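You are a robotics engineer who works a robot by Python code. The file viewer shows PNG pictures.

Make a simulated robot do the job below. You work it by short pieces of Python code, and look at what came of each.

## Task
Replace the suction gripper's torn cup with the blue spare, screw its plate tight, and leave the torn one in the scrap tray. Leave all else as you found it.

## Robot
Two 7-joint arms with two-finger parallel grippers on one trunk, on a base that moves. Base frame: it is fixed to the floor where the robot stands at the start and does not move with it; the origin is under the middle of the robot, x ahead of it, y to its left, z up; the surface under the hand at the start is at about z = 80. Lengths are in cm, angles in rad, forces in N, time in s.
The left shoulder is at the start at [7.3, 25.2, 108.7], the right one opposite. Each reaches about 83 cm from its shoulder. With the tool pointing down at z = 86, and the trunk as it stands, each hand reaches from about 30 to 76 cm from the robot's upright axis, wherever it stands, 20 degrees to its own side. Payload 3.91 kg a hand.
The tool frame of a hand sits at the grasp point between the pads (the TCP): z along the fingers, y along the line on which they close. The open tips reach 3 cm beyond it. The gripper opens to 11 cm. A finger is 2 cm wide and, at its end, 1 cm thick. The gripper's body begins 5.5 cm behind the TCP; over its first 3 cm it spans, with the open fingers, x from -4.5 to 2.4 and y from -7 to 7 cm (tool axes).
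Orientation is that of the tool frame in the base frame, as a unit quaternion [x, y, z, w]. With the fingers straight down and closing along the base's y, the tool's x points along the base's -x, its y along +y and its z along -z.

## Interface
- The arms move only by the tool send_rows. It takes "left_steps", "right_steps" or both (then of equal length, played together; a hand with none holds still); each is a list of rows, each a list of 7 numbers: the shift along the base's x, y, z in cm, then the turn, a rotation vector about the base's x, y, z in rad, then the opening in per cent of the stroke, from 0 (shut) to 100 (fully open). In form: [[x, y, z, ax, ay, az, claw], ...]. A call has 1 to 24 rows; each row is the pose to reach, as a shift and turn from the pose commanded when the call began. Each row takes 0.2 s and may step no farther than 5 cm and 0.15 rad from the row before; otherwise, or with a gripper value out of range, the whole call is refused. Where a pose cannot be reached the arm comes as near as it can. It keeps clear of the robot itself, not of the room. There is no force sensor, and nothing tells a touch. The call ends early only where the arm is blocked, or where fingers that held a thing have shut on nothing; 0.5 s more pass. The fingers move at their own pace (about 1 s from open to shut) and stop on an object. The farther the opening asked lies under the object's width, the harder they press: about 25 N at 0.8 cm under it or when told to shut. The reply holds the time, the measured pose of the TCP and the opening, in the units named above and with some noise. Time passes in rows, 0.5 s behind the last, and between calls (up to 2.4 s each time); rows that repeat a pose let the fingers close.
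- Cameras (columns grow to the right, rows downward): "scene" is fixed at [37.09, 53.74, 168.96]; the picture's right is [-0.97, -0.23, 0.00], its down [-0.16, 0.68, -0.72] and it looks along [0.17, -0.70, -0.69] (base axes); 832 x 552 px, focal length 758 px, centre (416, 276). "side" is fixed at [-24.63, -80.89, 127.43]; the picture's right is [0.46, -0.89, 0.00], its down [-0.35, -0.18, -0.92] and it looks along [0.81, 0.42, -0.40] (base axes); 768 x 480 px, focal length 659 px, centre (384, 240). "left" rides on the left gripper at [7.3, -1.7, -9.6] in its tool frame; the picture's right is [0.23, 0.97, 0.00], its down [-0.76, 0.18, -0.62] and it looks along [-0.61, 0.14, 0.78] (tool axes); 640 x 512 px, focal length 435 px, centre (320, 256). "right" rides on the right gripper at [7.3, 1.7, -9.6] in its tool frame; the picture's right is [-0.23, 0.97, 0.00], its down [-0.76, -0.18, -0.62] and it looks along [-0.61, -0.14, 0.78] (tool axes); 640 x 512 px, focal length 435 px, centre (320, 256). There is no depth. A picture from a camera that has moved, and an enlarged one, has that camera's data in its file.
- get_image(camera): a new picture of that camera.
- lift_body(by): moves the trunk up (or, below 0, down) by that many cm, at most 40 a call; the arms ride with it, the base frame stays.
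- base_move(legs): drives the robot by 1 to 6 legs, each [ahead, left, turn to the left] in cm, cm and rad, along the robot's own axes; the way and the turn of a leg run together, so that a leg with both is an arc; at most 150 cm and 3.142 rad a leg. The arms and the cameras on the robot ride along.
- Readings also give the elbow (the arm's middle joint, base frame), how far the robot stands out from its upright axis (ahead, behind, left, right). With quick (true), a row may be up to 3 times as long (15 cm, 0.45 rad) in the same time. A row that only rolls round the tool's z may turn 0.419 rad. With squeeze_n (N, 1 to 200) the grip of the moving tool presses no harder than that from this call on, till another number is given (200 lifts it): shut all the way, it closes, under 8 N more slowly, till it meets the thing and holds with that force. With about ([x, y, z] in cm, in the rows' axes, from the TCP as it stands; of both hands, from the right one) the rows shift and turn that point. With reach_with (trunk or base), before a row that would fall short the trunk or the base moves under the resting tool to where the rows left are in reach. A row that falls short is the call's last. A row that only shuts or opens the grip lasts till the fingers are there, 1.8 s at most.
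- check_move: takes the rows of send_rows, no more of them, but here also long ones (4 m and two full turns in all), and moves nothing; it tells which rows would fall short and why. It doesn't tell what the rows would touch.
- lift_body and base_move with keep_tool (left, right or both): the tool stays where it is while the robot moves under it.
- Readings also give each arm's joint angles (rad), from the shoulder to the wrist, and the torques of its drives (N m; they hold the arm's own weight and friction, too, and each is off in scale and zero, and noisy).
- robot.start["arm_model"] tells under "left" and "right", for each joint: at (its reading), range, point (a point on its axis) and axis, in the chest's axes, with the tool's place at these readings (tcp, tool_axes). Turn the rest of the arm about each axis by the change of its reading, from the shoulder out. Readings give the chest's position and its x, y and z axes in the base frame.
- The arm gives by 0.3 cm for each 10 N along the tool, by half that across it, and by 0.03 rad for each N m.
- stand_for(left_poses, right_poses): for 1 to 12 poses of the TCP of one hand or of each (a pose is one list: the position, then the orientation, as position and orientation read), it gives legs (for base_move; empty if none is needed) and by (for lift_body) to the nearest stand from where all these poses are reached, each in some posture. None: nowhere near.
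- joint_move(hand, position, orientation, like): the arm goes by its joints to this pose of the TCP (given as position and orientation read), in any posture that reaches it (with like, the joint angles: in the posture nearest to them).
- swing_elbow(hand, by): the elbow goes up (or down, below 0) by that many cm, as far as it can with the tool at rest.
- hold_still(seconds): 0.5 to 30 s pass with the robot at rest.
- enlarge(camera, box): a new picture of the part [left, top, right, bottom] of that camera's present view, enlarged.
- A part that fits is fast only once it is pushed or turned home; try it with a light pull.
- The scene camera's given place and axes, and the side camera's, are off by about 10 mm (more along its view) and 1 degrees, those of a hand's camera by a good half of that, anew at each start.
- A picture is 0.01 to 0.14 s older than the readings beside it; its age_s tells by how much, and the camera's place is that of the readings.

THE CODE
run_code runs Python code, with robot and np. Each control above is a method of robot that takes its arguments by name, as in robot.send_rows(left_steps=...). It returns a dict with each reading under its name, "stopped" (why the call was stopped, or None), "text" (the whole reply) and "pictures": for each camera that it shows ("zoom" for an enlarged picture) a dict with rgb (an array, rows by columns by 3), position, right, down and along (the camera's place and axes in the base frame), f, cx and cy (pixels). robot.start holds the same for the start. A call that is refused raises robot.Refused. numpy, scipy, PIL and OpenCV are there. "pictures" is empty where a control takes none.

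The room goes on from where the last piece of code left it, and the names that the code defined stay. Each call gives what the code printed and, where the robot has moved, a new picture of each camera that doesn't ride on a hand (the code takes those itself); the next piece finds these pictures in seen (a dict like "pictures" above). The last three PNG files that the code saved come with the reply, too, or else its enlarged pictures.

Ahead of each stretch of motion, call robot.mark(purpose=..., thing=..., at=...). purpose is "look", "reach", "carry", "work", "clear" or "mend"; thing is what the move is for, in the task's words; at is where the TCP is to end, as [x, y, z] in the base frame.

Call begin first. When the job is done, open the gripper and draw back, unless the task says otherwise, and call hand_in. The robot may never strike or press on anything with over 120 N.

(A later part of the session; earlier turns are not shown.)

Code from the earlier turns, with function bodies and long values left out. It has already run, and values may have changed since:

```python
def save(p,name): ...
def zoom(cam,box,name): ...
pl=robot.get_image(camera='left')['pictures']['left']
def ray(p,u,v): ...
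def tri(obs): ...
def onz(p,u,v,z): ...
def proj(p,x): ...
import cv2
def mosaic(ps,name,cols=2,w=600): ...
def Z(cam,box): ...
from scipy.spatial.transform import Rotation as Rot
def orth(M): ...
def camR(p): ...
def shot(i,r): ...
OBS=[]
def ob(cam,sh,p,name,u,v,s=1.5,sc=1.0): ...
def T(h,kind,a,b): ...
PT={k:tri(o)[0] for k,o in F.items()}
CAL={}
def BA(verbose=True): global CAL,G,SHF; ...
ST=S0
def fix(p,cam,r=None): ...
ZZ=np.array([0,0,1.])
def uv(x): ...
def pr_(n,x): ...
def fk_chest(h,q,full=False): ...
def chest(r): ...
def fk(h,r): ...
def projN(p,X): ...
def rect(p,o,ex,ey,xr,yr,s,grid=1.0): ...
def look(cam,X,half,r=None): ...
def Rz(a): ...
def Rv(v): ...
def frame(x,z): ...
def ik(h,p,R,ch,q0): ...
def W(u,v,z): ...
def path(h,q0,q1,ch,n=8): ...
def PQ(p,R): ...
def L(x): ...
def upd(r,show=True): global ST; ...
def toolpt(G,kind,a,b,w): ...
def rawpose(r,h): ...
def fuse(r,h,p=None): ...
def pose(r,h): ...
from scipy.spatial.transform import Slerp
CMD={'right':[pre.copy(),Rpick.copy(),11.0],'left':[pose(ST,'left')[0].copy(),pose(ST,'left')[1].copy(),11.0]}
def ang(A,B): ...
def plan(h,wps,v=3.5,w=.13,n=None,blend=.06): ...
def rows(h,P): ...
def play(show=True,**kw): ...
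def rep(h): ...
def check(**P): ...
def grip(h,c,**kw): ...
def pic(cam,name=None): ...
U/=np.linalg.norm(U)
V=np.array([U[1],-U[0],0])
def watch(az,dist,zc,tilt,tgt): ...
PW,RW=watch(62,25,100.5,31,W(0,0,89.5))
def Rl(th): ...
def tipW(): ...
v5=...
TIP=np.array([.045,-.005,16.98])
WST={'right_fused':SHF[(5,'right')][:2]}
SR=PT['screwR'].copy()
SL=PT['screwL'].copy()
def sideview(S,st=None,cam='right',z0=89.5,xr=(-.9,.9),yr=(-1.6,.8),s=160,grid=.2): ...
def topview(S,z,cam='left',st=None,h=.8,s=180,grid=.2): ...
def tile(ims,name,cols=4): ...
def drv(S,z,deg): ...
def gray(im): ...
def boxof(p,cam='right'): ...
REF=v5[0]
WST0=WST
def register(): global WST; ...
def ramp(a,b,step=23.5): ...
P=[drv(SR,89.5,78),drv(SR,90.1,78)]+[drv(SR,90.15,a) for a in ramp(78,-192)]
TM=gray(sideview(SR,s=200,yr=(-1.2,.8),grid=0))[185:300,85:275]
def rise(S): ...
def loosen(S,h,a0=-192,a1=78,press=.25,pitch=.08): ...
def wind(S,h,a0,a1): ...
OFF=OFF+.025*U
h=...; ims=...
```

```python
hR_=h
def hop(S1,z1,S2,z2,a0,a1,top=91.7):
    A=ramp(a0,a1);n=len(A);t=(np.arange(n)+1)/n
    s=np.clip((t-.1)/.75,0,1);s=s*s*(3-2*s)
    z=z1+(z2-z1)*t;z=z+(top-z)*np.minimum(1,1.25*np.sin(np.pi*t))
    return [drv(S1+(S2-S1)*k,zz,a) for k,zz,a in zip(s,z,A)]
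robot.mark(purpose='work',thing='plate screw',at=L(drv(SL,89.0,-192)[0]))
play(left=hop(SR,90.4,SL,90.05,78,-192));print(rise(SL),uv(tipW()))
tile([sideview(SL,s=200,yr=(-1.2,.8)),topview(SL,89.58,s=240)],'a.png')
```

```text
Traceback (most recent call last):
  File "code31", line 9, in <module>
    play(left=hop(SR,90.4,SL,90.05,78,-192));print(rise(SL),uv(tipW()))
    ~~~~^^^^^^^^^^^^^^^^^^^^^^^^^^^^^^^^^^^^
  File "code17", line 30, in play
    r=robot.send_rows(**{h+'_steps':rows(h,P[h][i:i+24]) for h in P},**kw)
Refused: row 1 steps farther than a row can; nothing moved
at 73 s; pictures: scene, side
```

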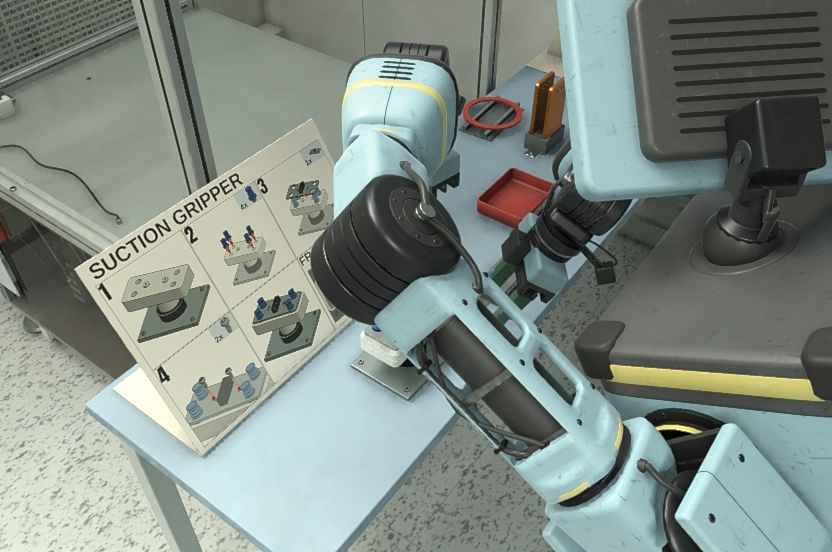

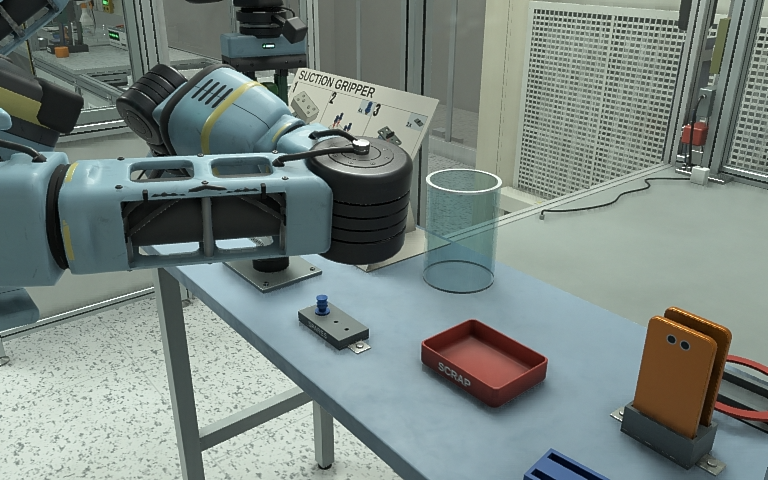

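```python
def hop(S1,z1,S2,z2,a0,a1,top=91.7):
    sg=np.sign(a1-a0);ss=[.0,.1,.35,.65,.9,1,1];zz=[(z1+top)/2,top,top+.1,top+.1,top,(z2+top)/2,z2]
    st=min(8.3,abs(a1-a0)/7)
    P=[drv(S1+(S2-S1)*k,z,a0+sg*st*(i+1)) for i,(k,z) in enumerate(zip(ss,zz))]
    if abs(a1-a0)>7*st+.1: P+=[drv(S2,z2,a) for a in ramp(a0+sg*st*7,a1)]
    return P
play(left=hop(SR,90.4,SL,90.05,78,-192));print(rise(SL),uv(tipW()))
tile([sideview(SL,s=200,yr=(-1.2,.8)),topview(SL,89.58,s=240)],'a.png')
```

```text
t 77.2 left [ 54.849 -17.679 107.084] err [0.093 0.074 0.083] [ 0.001 -0.003  0.002] w 2.93 q [2.403, 0.311, -1.461, 1.485, 1.84, -1.791, -2.129] tau [20.09, 1.43, 7.46, -0.39, -0.11, -0.03, -0.02]
(0.003, -0.01, 0.8) [ 2.421  0.122 90.104]
at 77 s; pictures: scene, side, a.png
```

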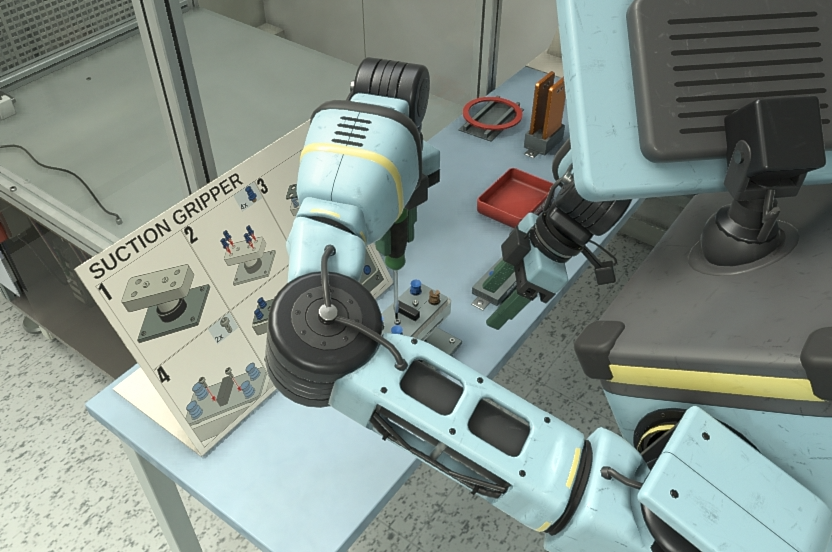

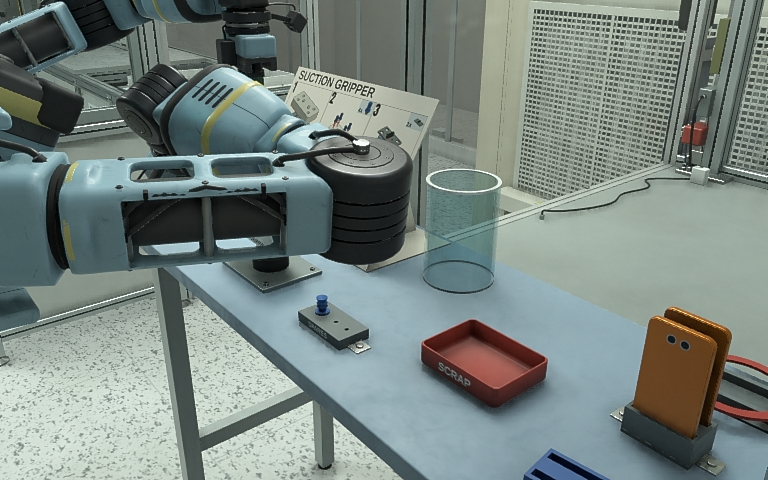

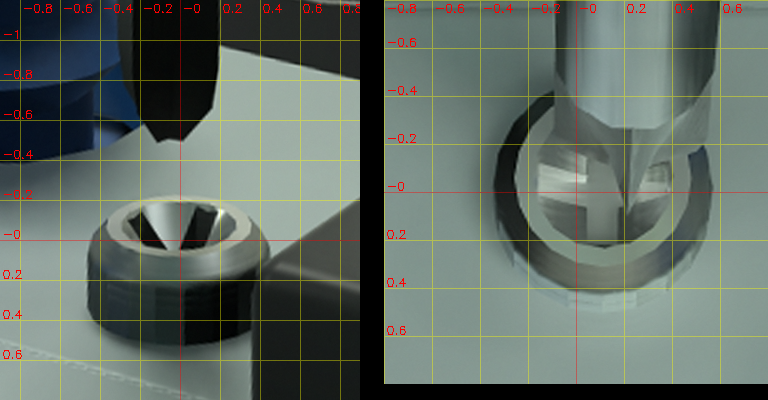

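```python
OFF_R=OFF.copy();OFF=OFF+.1*U+.04*V
ims=[];h=0.
for k in range(6):
    if k: wind(SL,h,78,-192)
    loosen(SL,h,a1=78 if k<5 else -12,press=.38 if k==0 else .2);m=rise(SL);print(ST['time_s'],m,uv(tipW()),ST['left_joint angles'])
    ims+=[sideview(SL,s=160,yr=(-1.5,.6)),topview(SL,89.58+m[0],s=180)]
    ok=.04<m[0]-h<.08 and abs(m[1])<.03 and m[2]>.7;h=m[0]
    if not ok: break
tile(ims,'a.png');OFF_L=OFF.copy()
```

```text
81.2 (0.058, -0.005, 0.82) [ 2.277  0.072 90.105] [2.71, 0.274, -1.901, 1.482, 2.159, -1.499, 2.442]
88.2 (0.123, -0.005, 0.81) [ 2.163  0.068 90.168] [2.721, 0.271, -1.915, 1.48, 2.173, -1.491, 2.44]
95.4 (0.178, -0.01, 0.79) [ 2.21   0.018 90.148] [2.714, 0.276, -1.906, 1.48, 2.168, -1.497, 2.44]
102.4 (0.233, -0.005, 0.76) [ 2.223  0.009 90.295] [2.742, 0.265, -1.943, 1.478, 2.201, -1.478, 2.426]
109.3 (0.298, -0.01, 0.72) [ 2.232  0.042 90.289] [2.721, 0.271, -1.909, 1.477, 2.171, -1.501, 2.44]
115.5 (0.308, 0.025, 0.76) [ 2.195 -0.055 90.324] [2.611, 0.297, -1.751, 1.473, 2.053, -1.6, 0.927]
at 116 s; pictures: scene, side, a.png
```

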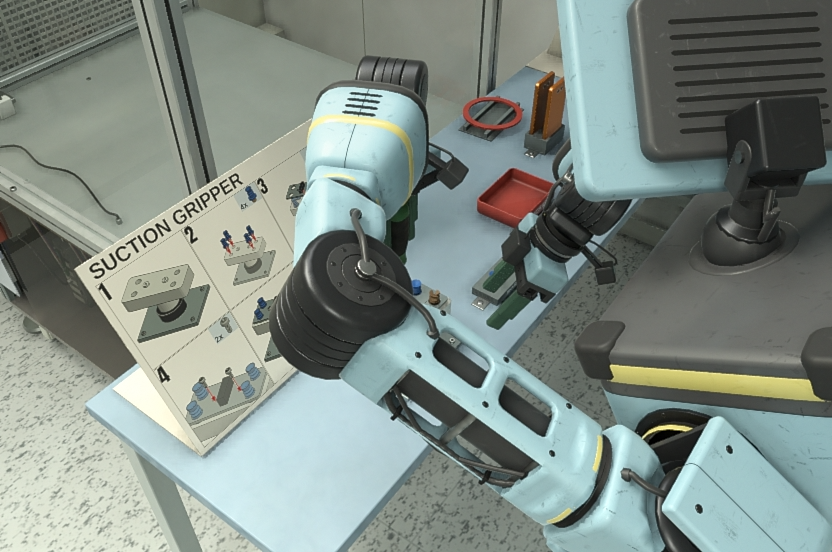

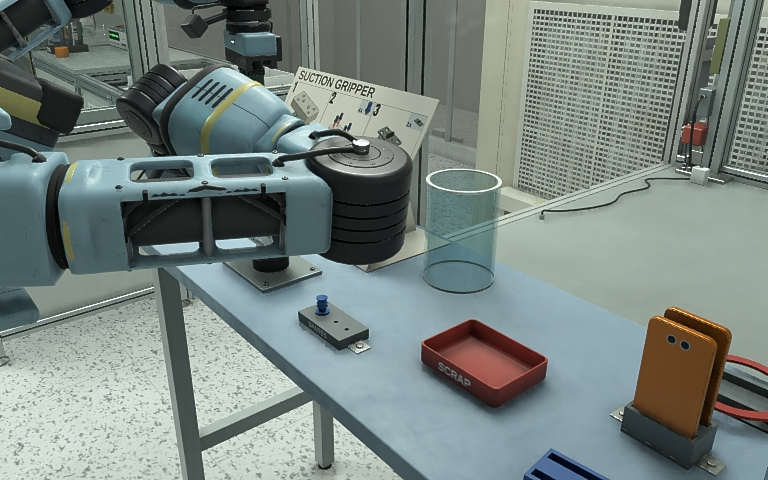

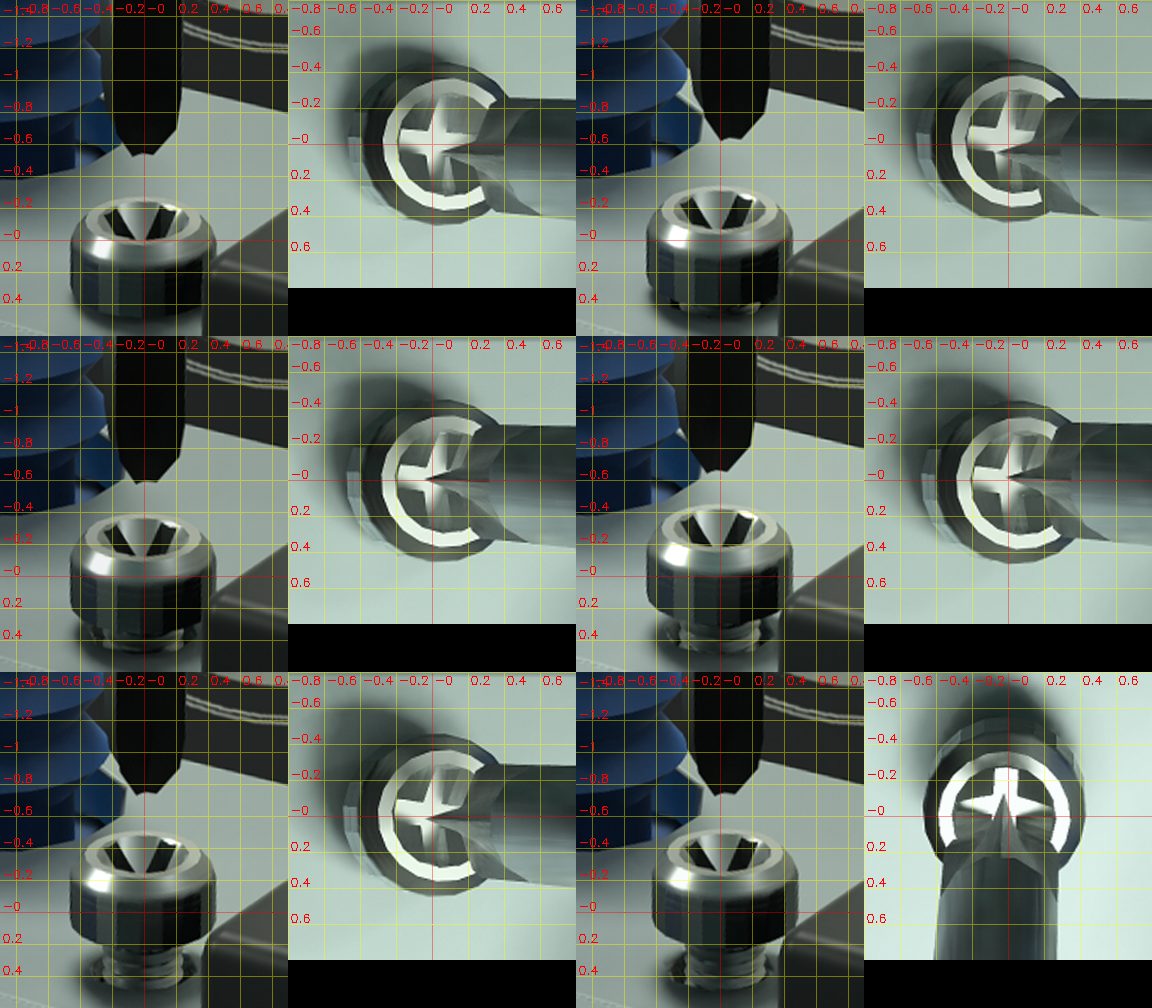

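```python
hL_=h;print(rise(SR))
Rs=frame(-U,-ZZ)
PARK=[W(20,-2,109),Rl(np.radians(-62)),0.]
q=fix(pl,'left',{'left_fused':tuple(PARK[:2])});print([proj(q,x) for x in (SR,SL,W(-4.5,-1.7,88.6),W(6,3,89),PT['hole1'])])
Pl=plan('left',[(CMD['left'][0]+3*ZZ,),PARK],n=11)
Pr=plan('right',[(W(-3,-2,97),Slerp([0,1],Rot.from_matrix([RW,Rs]))(.9).as_matrix(),2.6),(np.r_[SR[:2],96],Rs,2.4),(np.r_[SR[:2],93.7],)],v=1.8,w=.14)
Pr=[list(CMD['right'])]*2+Pr;print(len(Pr))
for b in Pr[::2]: print([uv(b[0]+b[1]@np.array([0,s*(b[2]/2+.5),3])) for s in(-1,1)])
check(left=Pl,right=Pr)
```

```text
(0.338, -0.03, 0.95)
[array([160.728, 278.852]), array([187.573, 249.019]), array([134.172, 276.704]), array([244.954, 236.332]), array([ 73.208, 318.071])]
14
[array([-7.921, -8.565, 92.822]), array([ -2.301, -12.738,  92.822])]
[array([-7.716, -8.228, 92.88 ]), array([ -2.308, -12.485,  92.828])]
[array([-6.326, -5.981, 93.234]), array([ -2.409, -10.6  ,  92.944])]
[array([-4.882, -3.627, 93.561]), array([-2.567, -8.188, 93.231])]
[array([-3.657, -1.444, 93.851]), array([-2.677, -5.512, 93.646])]
[array([-2.593,  0.795, 93.418]), array([-2.429, -2.71 , 93.375])]
[array([-2.193,  1.679, 91.119]), array([-2.192, -1.722, 91.118])]
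every row is in reach
at 116 s; pictures: scene, side, 279_zoom.png, 280_zoom.png
```

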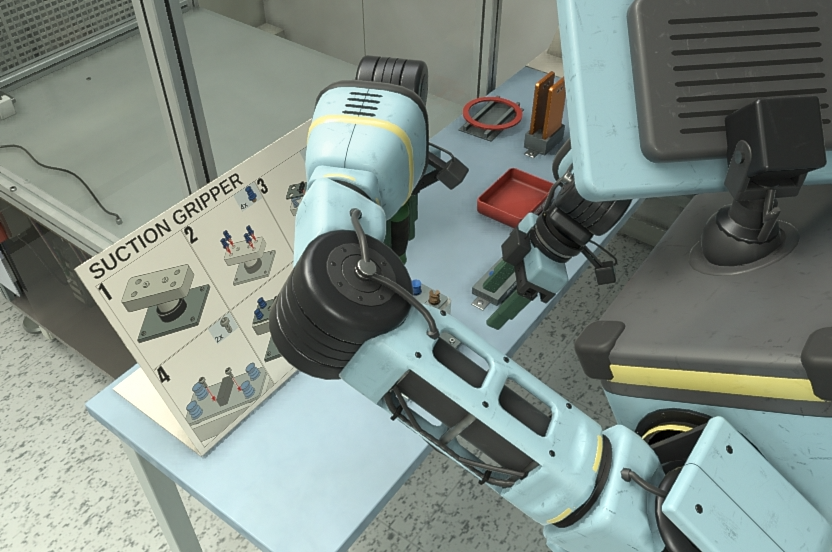

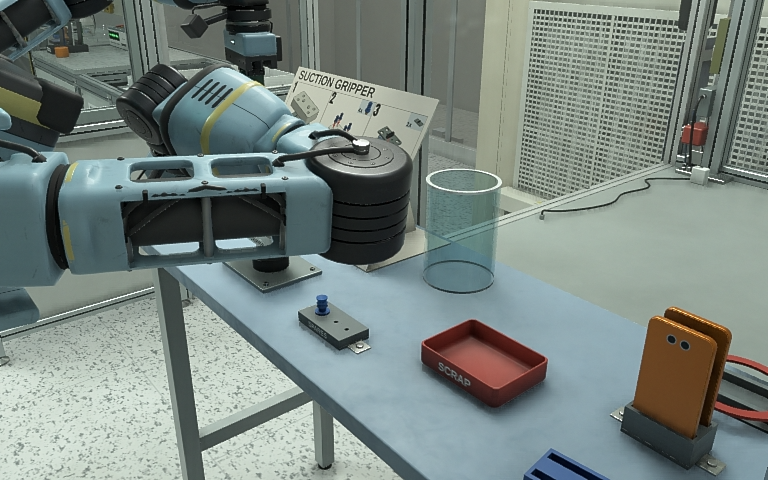

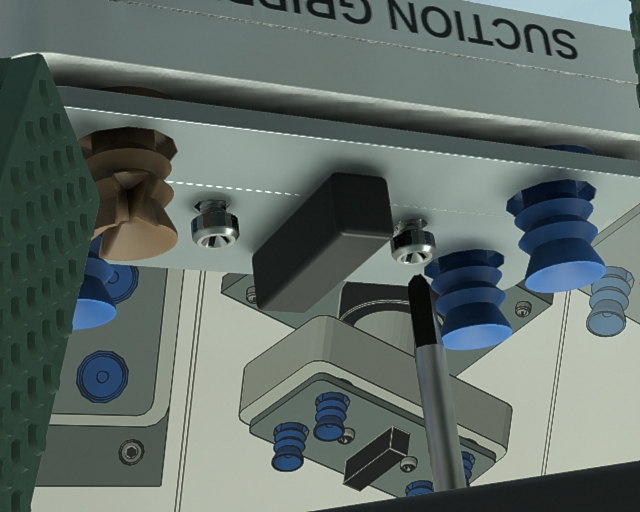

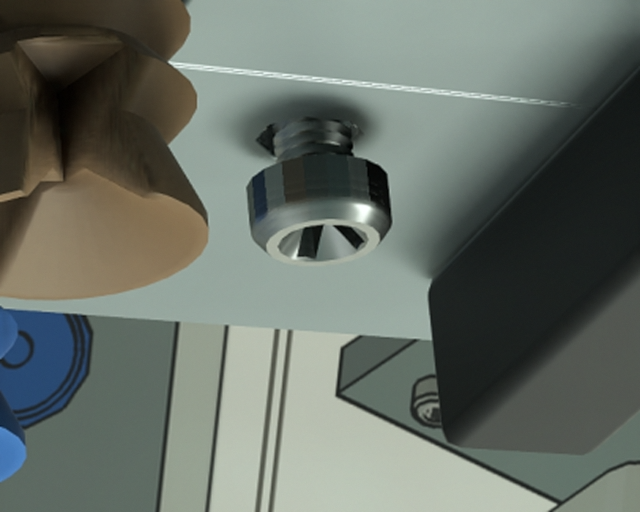

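```python
for th in(-35,-42,-50):
    q=fix(pl,'left',{'left_fused':(W(21,0,109),Rl(np.radians(th)))});print(th,uv(q['position']),[proj(q,x).round() for x in (SR,SL,W(-4.5,-1.7,88.6),W(4.5,1.7,91),W(4.5,-1.7,91),W(-4.5,-1.7,92))])
PARK=[W(21,0,109),Rl(np.radians(-40)),0.]
Pl=plan('left',[(CMD['left'][0]+4*ZZ,),PARK],n=11,blend=.03);print([uv(p+R@TIP) for p,R,c in Pl[:4]])
robot.mark(purpose='reach',thing='plate screw',at=L(np.r_[SR[:2],92.35]))
play(left=Pl,right=Pr);S6=ST;shot(6,ST)
v6=[look('right',W(-1,0,90),3.2),look('left',W(0,0,90),5.5),pic('right'),look('scene',W(0,0,90),7)]
mosaic(v6,'a.png',w=640)
```

```text
-35 [ 24.195  -6.482 117.899] [array([ 17., 182.]), array([ 66., 163.]), array([-17., 167.]), array([ 99., 181.]), array([ 65., 138.]), array([-48., 190.])]
-42 [ 24.961  -6.044 117.899] [array([ 47., 212.]), array([ 89., 188.]), array([ 15., 201.]), array([121., 203.]), array([ 85., 165.]), array([-11., 226.])]
-50 [ 25.763  -5.434 117.899] [array([ 82., 240.]), array([117., 213.]), array([ 52., 234.]), array([148., 224.]), array([109., 192.]), array([ 31., 259.])]
[array([ 2.184, -0.007, 90.996]), array([ 2.188, -0.007, 92.905]), array([ 3.296, -0.009, 94.204]), array([ 5.815, -0.014, 93.908])]
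t 118.8 left [ 62.33   -0.646 109.052] err [ 0.026 -0.014  0.052] [0.002 0.003 0.002] w 2.93 q [2.628, 0.75, -1.724, 1.634, 1.965, -1.752, 0.192] tau [17.44, -2.85, 7.05, -1.29, -0.02, -0.04, 0.0]
t 118.8 right [ 52.974 -21.854  93.677] err [ 0.021 -0.003 -0.023] [-0.002  0.001  0.001] w 2.5 q [2.133, 0.166, -1.484, 1.477, 1.588, -1.665, -0.258] tau [18.26, 0.18, 8.0, 0.23, -0.06, 0.03, 0.02]
at 119 s; pictures: scene, side, a.png
```

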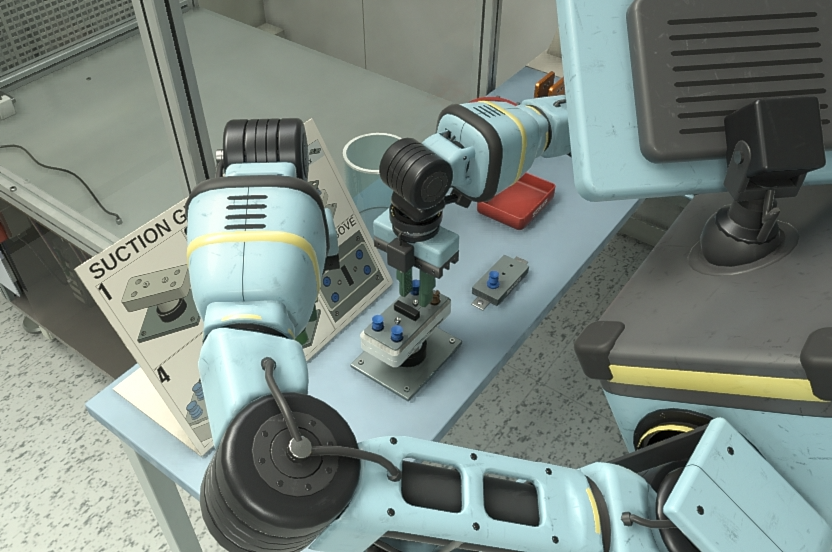

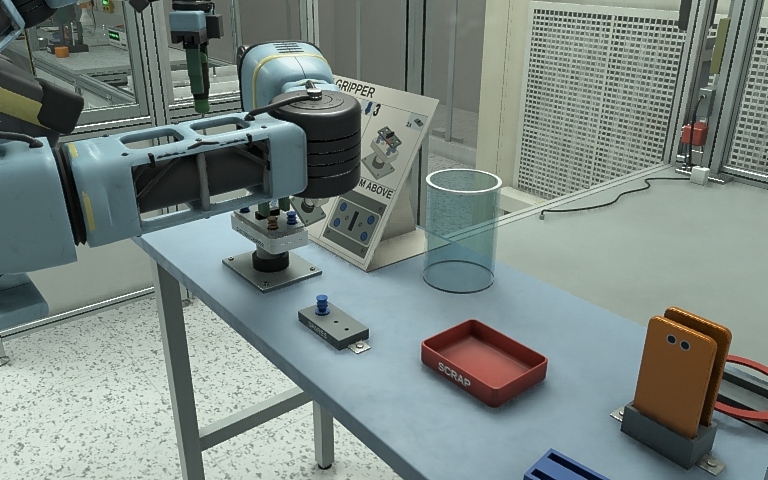

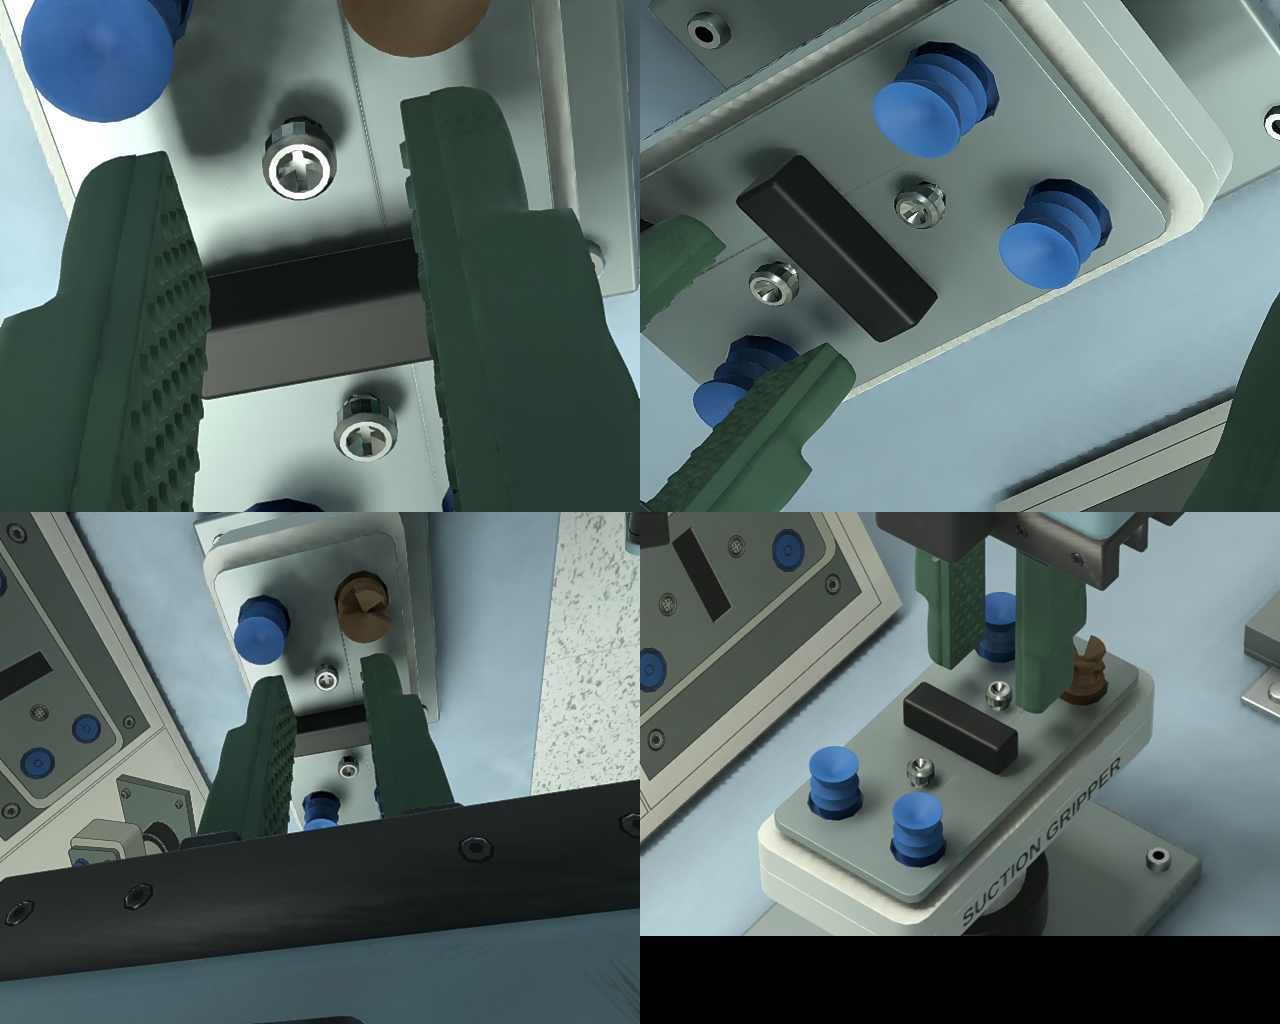

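```python
for n,u,v in [('sR6',301,171.5),('sL6',366,439),('cupFR',98,47)]: ob('right',6,v6[0],n,u,v,1.5 if n[0]=='s' else 3)
for n,u,v in [('sR6',128.5,290),('sL6',274.5,213),('cupNL',277,119),('cupFL',400,255),('bNL',64,33.5)]: ob('left',6,v6[1],n,u,v)
for n,u,v in [('sR6',358.5,176),('sL6',280.5,253.5)]: ob('scene',6,v6[3],n,u,v,1.2,1.3)
ob('scene',6,v6[3],T('right','pad',-1,-1),308,158,2,1.3);ob('scene',6,v6[3],T('right','pad',1,-1),346,119,2,1.3)
ob('left',6,v6[1],T('right','pad',-1,-1),188,341,2);ob('left',6,v6[1],T('right','pad',-1,1),87,246,2)
ob('right',6,v6[0],T('right','pad',1,-1),166,151,3);ob('right',6,v6[0],T('right','pad',1,1),400,101,3)
PT['sR6']=SR+.3*ZZ;PT['sL6']=SL+.3*ZZ
BA(False)
for n in('screwL','screwR','sR6','sL6','cupFL','cupFR','cupNL','hole1','hole2','spare_top'): print(n,uv(PT[n]))
hp,hR,_=SHF[(6,'right')];print(hp-CMD['right'][0],hR.T@(PT['sR6']-hp),G,CAL['right'][0],CAL['left'][0])
```

```text
rms 14.669427256412275
  bad ('scene', 0, 'bNL') [ 3.075 -4.791]
  bad ('right', 0, ('T', 'right', 'pad', -1, 1)) [-0.494  3.357]
  bad ('left', 6, 'bNL') [ 222.386 -135.782]
  bad ('scene', 6, ('T', 'right', 'pad', 1, -1)) [-0.802  3.083]
screwL [ 2.212  0.017 89.509]
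screwR [-2.202 -0.005 89.548]
sR6 [-2.137 -0.002 89.897]
sL6 [ 2.165 -0.005 89.864]
cupFL [ 4.518  1.699 90.822]
cupFR [-4.503  1.694 90.826]
cupNL [ 4.514 -1.708 90.821]
hole1 [-22.793  -3.018  81.588]
hole2 [-25.292  -3.019  81.589]
spare_top [-19.494  -3.023  83.992]
[ 0.016 -0.008  0.004] [-0.062  0.009  3.807] [ 0.969  0.081  2.974  2.352  2.529  4.6   -6.443  0.548  1.622 -4.883] [  7.307   1.493 -10.373] [ 7.148 -1.101 -8.91 ]
at 119 s; pictures: none, as the robot has not moved
```

```python
OBS[:]=[(o[0],o[1],'bNR')+o[3:] if o[:3]==('left',6,'bNL') else o for o in OBS]
BA(False)
for n in('screwL','screwR','sR6','sL6','cupFL','cupFR','cupNL','hole1','hole2','spare_top'): print(n,uv(PT[n]))
LST={'left_fused':SHF[(6,'left')][:2]}
def at(S,z): return np.r_[np.array(S)[:2],z]
play(right=plan('right',[(at(SR,92.33),Rs,1.9)],n=3))
grip('right',0,squeeze_n=10)
def both(X,h=1.6): return [look('right',X,h),look('left',X,h*1.3,LST)]
ims=both(SR+.2*ZZ)
robot.mark(purpose='carry',thing='plate screw',at=L(at(PT['hole2'],84.7)))
play(right=plan('right',[(at(SR,95.0),)],n=5))
ims+=both(SR+2.4*ZZ)+[look('scene',SR+2.4*ZZ,2),look('side',SR+2*ZZ,2)]
mosaic(ims,'a.png',w=560)
```

```text
rms 0.4215847265608267
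  bad ('right', 0, ('T', 'right', 'pad', -1, 1)) [-0.567  3.233]
screwL [ 2.233  0.018 89.505]
screwR [-2.182 -0.007 89.546]
sR6 [-2.121  0.001 89.91 ]
sL6 [ 2.18  -0.002 89.879]
cupFL [ 4.531  1.696 90.824]
cupFR [-4.482  1.69  90.826]
cupNL [ 4.527 -1.71  90.825]
hole1 [-22.783  -3.027  81.535]
hole2 [-25.285  -3.029  81.535]
spare_top [-19.483  -3.03   83.944]
t 119.7 right [ 53.032 -21.88   92.335] err [ 0.079 -0.028  0.005] [-0.002  0.     0.001] w 1.97 q [2.11, 0.168, -1.496, 1.48, 1.567, -1.648, -0.258] tau [18.12, 0.3, 8.22, 0.02, -0.02, -0.02, -0.01]
t 120.7 right [ 53.042 -21.893  92.328] err [ 0.089 -0.042 -0.002] [-0.002  0.     0.001] w 0.82 q [2.11, 0.168, -1.496, 1.478, 1.567, -1.648, -0.26] tau [18.29, -0.39, 8.37, -0.04, -0.08, -0.09, -0.02]
t 122.0 right [ 52.993 -21.86   94.97 ] err [ 0.04  -0.009 -0.03 ] [-0.     0.     0.002] w 0.82 q [2.161, 0.164, -1.478, 1.47, 1.613, -1.676, -0.262] tau [18.65, 0.39, 8.32, 0.05, 0.02, -0.06, -0.03]
at 122 s; pictures: scene, side, a.png
```

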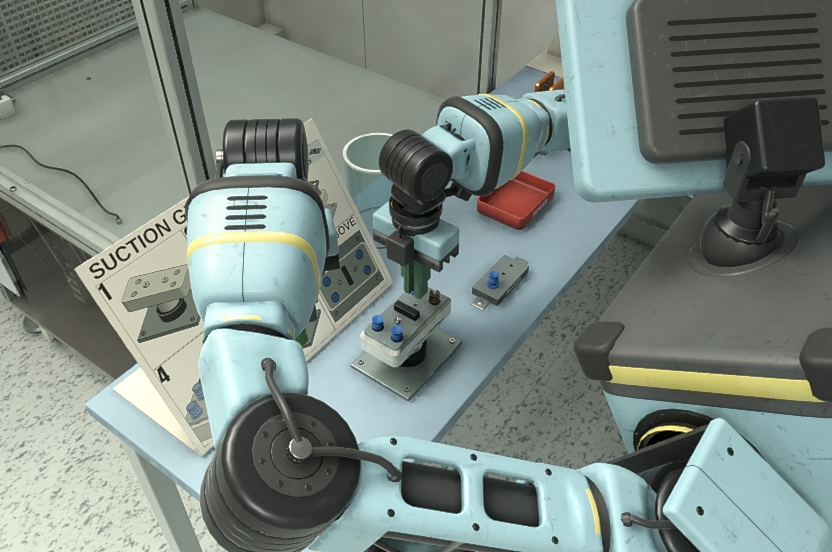

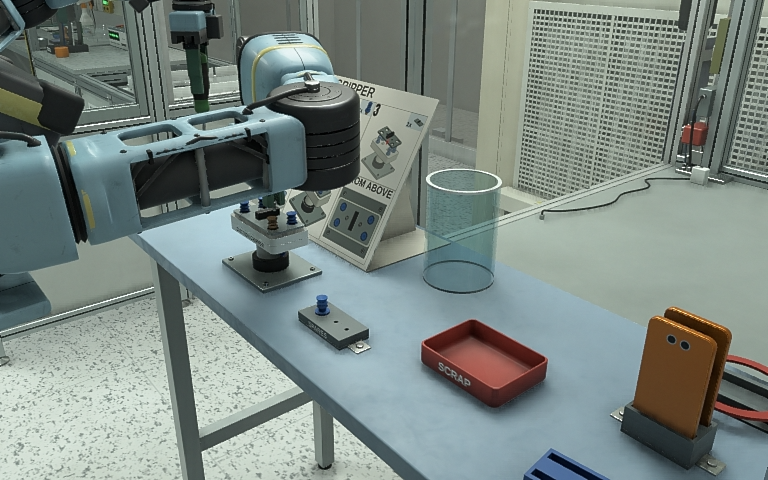

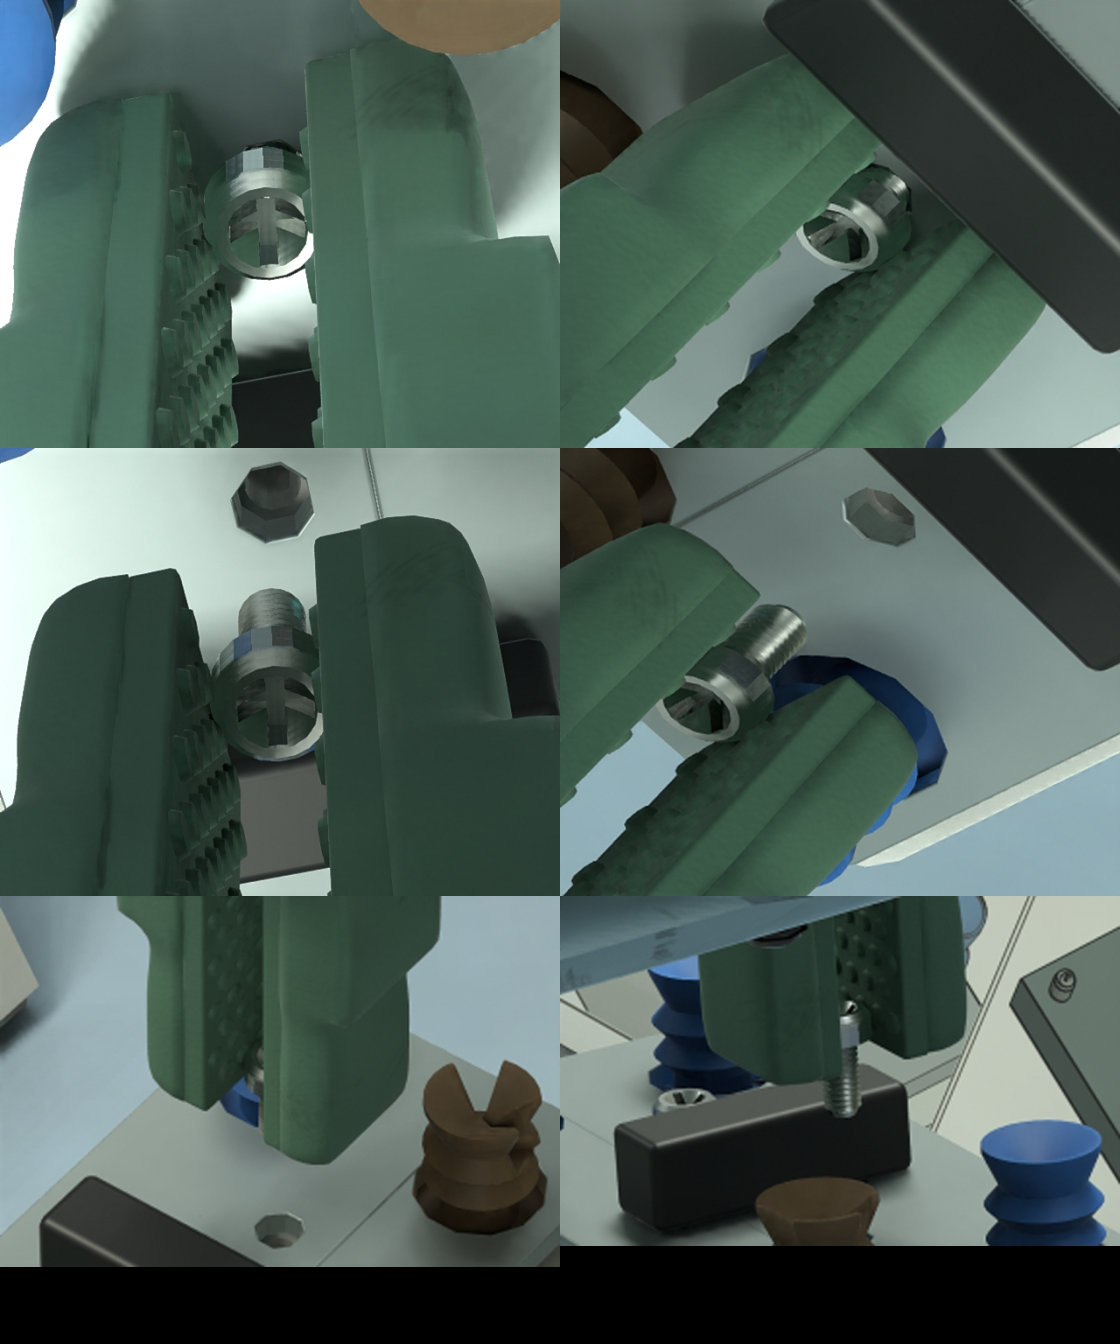

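```python
k=640/560;hp,hR=pose(ST,'right')
top=tri([(ims[2],273*k,270*k),(ims[3],141*k,259*k)]);tp=tri([(ims[2],272*k,169*k),(ims[3],221*k,179*k)]);ho=tri([(ims[2],273*k,54.5*k),(ims[3],319*k,69*k)])
print(hR.T@(top[0]-hp),top[1],hR.T@(tp[0]-hp),tp[1],uv(ho[0]),ho[1]);print(proj(ims[5],tp[0])*560/768,proj(ims[5],top[0])*560/768)
stip=hR.T@(tp[0]-hp);stop_=hR.T@(top[0]-hp)
H1=PT['hole1'].copy();H2=PT['hole2'].copy()
tgt=at(H2,81.535+.5)-Rs@stip
play(right=plan('right',[(W(-8,-.8,95.5),),(at(tgt,92)+3*U,),(at(tgt,88.5),),(tgt,)],v=3))
def circ(p,c,r,col,n=ZZ,im=None):
    im=p['rgb'].copy() if im is None else im;n=n/np.linalg.norm(n);a=np.cross(n,[1,0,0]);a/=np.linalg.norm(a);b=np.cross(n,a)
    for t in np.linspace(0,2*np.pi,36,endpoint=False):
        q=proj(p,c+r*(a*np.cos(t)+b*np.sin(t)))-.5;cv2.circle(im,(int(q[0]*16),int(q[1]*16)),18,col,-1,cv2.LINE_AA,4)
    return im
def over(p,cs):
    im=None
    for c in cs: im=circ(p,*c,im=im)
    return im
RED,GRN,YEL=(255,0,0),(0,255,0),(255,255,0)
def show_screw(Hh,name='a.png',cams=('right','side','scene')):
    hp,hR=pose(ST,'right');cs=[(Hh,.35,RED),(hp+hR@stip,.25,GRN),(hp+hR@stop_,.36,YEL)];print('tip',uv(hp+hR@stip),'hole',uv(Hh))
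    ps=[look(c,Hh+.5*ZZ,1.5,LST if c=='left' else None) for c in cams];mosaic([over(p,cs) for p in ps],name,w=640);return ps
ps=show_screw(H2)
```

```text
[-0.027 -0.009  2.432] [0.01, 0.01] [ 0.009 -0.017  3.836] [0.01, 0.01] [-2.205  0.01  89.19 ] [0.0, 0.0]
[285.085 205.076] [276.73  106.023]
t 124.7 right [ 40.9   -41.847  85.868] err [ 0.023 -0.087 -0.003] [-0.     0.001  0.002] w 0.82 q [1.976, 0.84, -1.52, 1.936, 1.473, -1.557, -0.478] tau [15.02, 0.97, 8.02, 0.88, -0.08, 0.02, 0.02]
tip [-25.357  -2.974  82.032] hole [-25.285  -3.029  81.535]
at 125 s; pictures: scene, side, a.png
```

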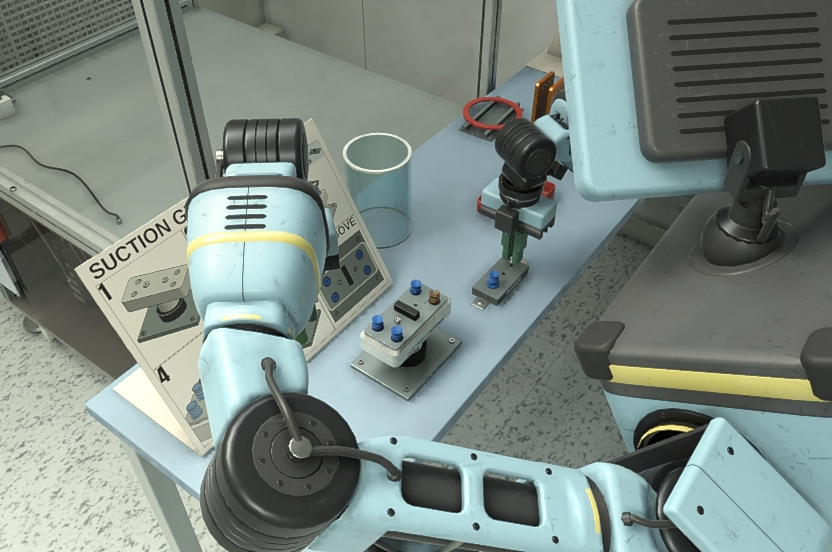

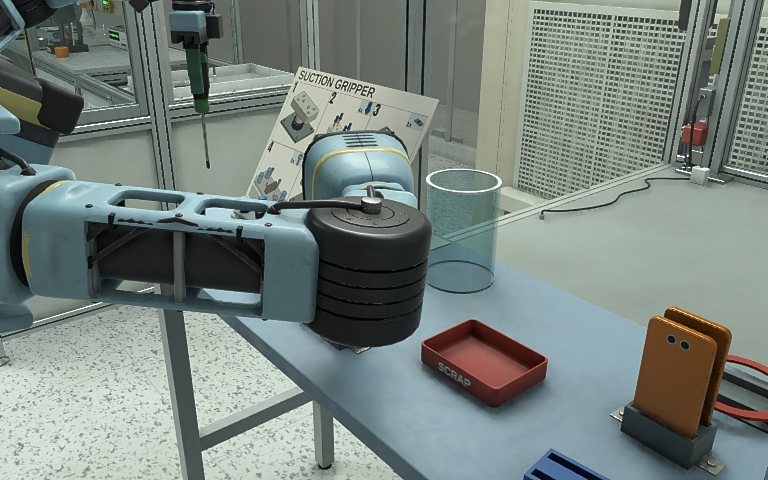

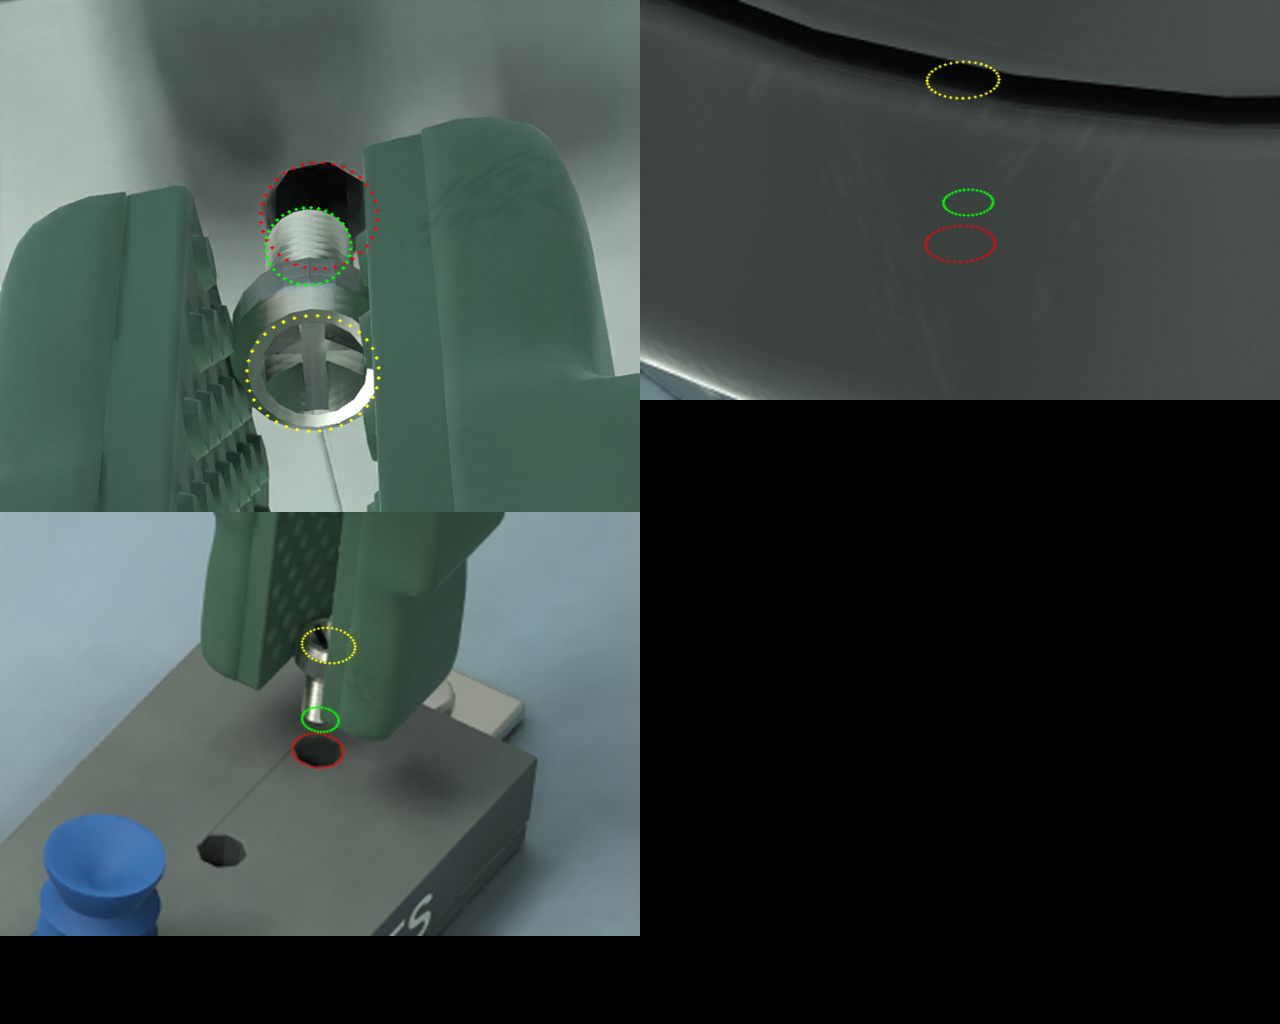

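```python
pk2=CMD['right'][0]+.06*U-.045*V
play(right=[[at(pk2,z),Rs,0.] for z in(85.65,85.4,85.1,84.85,84.7)])
a1=look('scene',H2+.5*ZZ,2.5)
assert pose(ST,'right')[0][2]<84.85
robot.mark(purpose='clear',thing='plate screw',at=L(at(pk2,88)))
grip('right',1.9)
mosaic([a1,look('scene',H2+.5*ZZ,2.5),look('right',H2+.4*ZZ,1.5)],'a.png',w=560)
```

```text
t 126.1 right [ 40.903 -41.735  84.655] err [ 0.044 -0.048 -0.045] [-0.001  0.001  0.002] w 0.82 q [1.953, 0.838, -1.531, 1.934, 1.449, -1.539, -0.476] tau [15.03, 0.24, 8.11, 0.38, -0.02, -0.03, -0.03]
t 126.7 right [ 40.903 -41.735  84.649] err [ 0.044 -0.048 -0.051] [-0.001  0.001  0.002] w 1.9 q [1.953, 0.838, -1.531, 1.934, 1.449, -1.539, -0.476] tau [15.21, 0.04, 8.28, 0.65, 0.02, -0.05, 0.0]
at 127 s; pictures: scene, side, a.png
```

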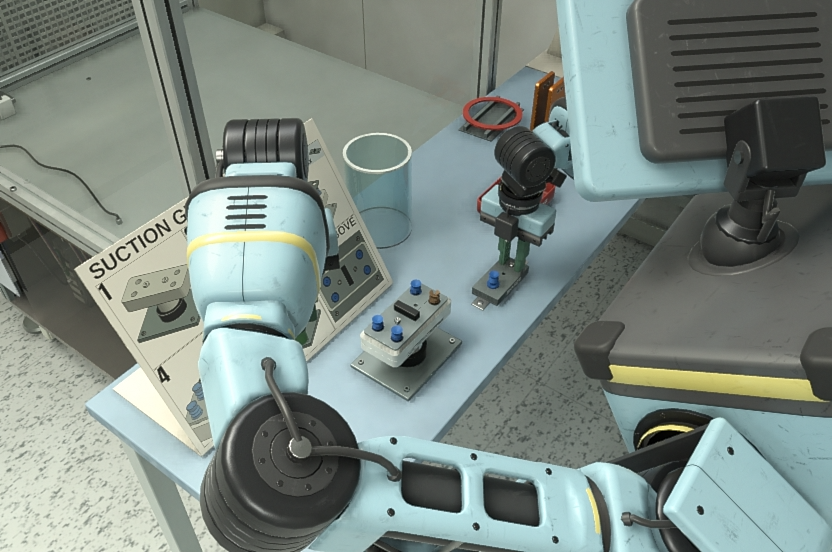

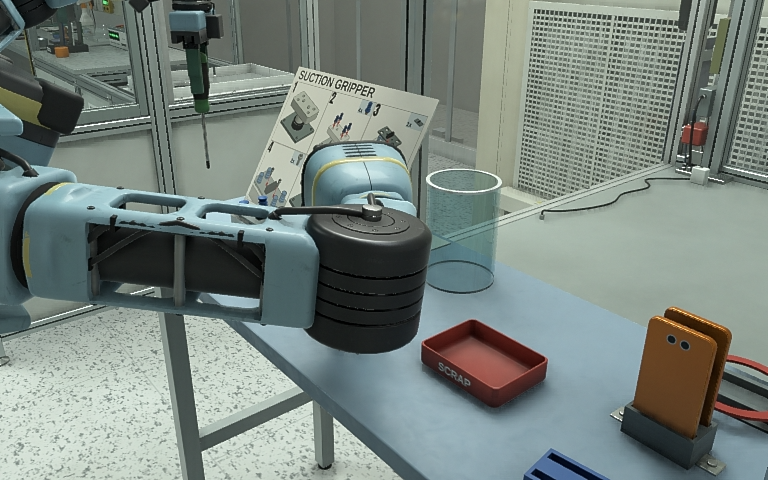

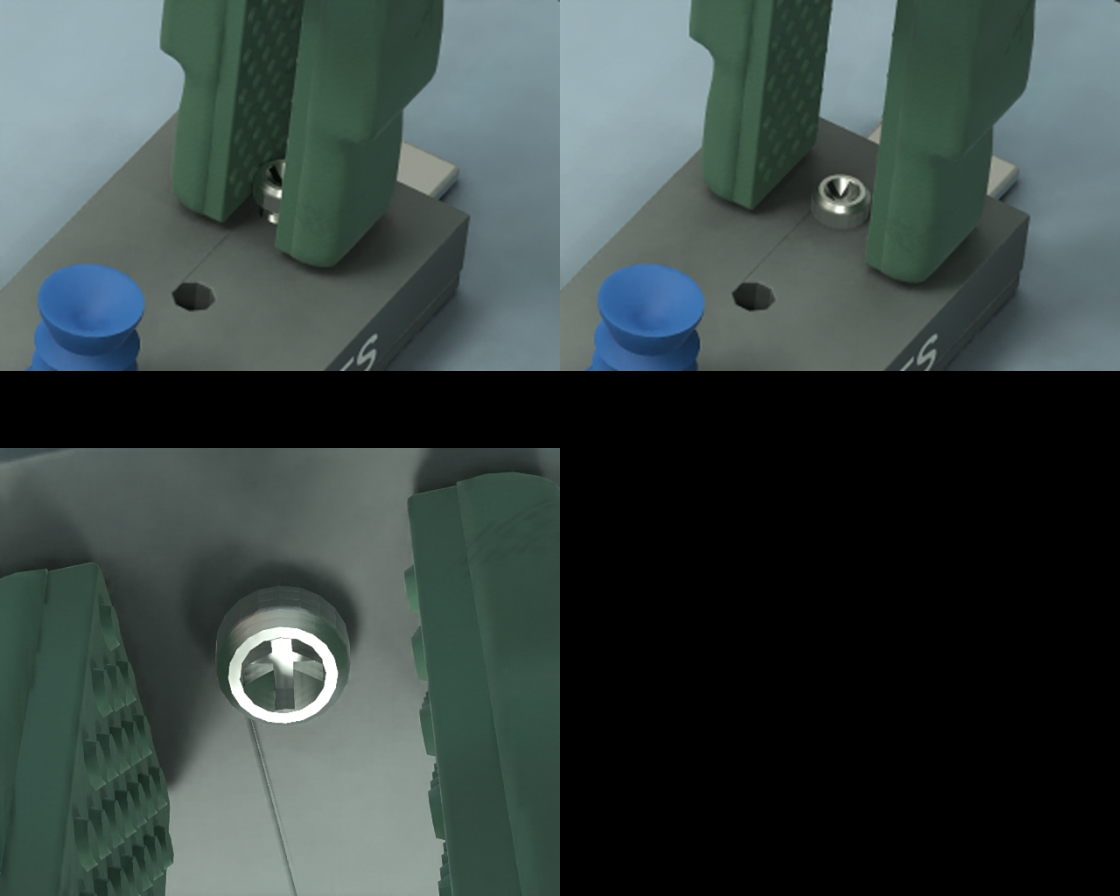

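```python
pL=at(PT['sL6'],92.33)-.04*V
robot.mark(purpose='reach',thing='plate screw',at=L(pL))
P=plan('right',[(at(pk2,90),Rs,2.2),(W(-11,-1.5,97),),(at(pL,97),),(pL,)],v=3,blend=.04);print([uv(p[0]).round(2) for p in P])
play(right=P)
ims=both(SL+.2*ZZ)
grip('right',0,squeeze_n=10)
robot.mark(purpose='carry',thing='plate screw',at=L(at(H1,84.7)))
play(right=plan('right',[(at(pL,95.2),)],n=5))
ims+=both(SL+2.4*ZZ,1.9)
hp,hR=pose(ST,'right');cs=[(at(SL,89.19),.35,RED),(hp+hR@stip,.25,GRN),(hp+hR@stop_,.36,YEL)]
mosaic(ims[:2]+[over(p,cs) for p in ims[2:]],'a.png',w=640)
```

```text
[array([-25.21,  -3.09,  85.4 ]), array([-25.18,  -3.09,  87.48]), array([-24.52,  -3.01,  89.86]), array([-22.44,  -2.78,  91.35]), array([-19.96,  -2.5 ,  92.59]), array([-17.46,  -2.22,  93.82]), array([-14.97,  -1.94,  95.05]), array([-12.46,  -1.66,  96.22]), array([-9.84, -1.37, 96.91]), array([-7.08, -1.07, 97.  ]), array([-4.3 , -0.76, 97.  ]), array([-1.52, -0.45, 97.  ]), array([ 1.  , -0.17, 96.73]), array([ 2.09, -0.05, 95.04]), array([ 2.18, -0.04, 93.03]), array([ 2.18, -0.04, 92.33])]
t 130.3 right [ 54.65  -17.822  92.23 ] err [-0.035  0.018 -0.1  ] [-0.001 -0.     0.002] w 2.22 q [2.122, 0.04, -1.517, 1.356, 1.574, -1.628, -0.255] tau [18.5, 0.31, 7.84, 0.08, -0.07, -0.02, 0.01]
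t 131.5 right [ 54.654 -17.855  92.287] err [-0.031 -0.015 -0.043] [0.    0.    0.002] w 0.84 q [2.122, 0.04, -1.515, 1.354, 1.574, -1.628, -0.257] tau [18.45, -0.43, 7.95, 0.02, 0.02, -0.08, -0.01]
t 132.8 right [ 54.603 -17.818  95.223] err [-0.082  0.022  0.023] [ 0.    -0.     0.003] w 0.84 q [2.161, 0.035, -1.477, 1.344, 1.604, -1.676, -0.26] tau [18.51, -0.29, 8.02, -0.32, 0.04, -0.12, -0.03]
at 133 s; pictures: scene, side, a.png
```

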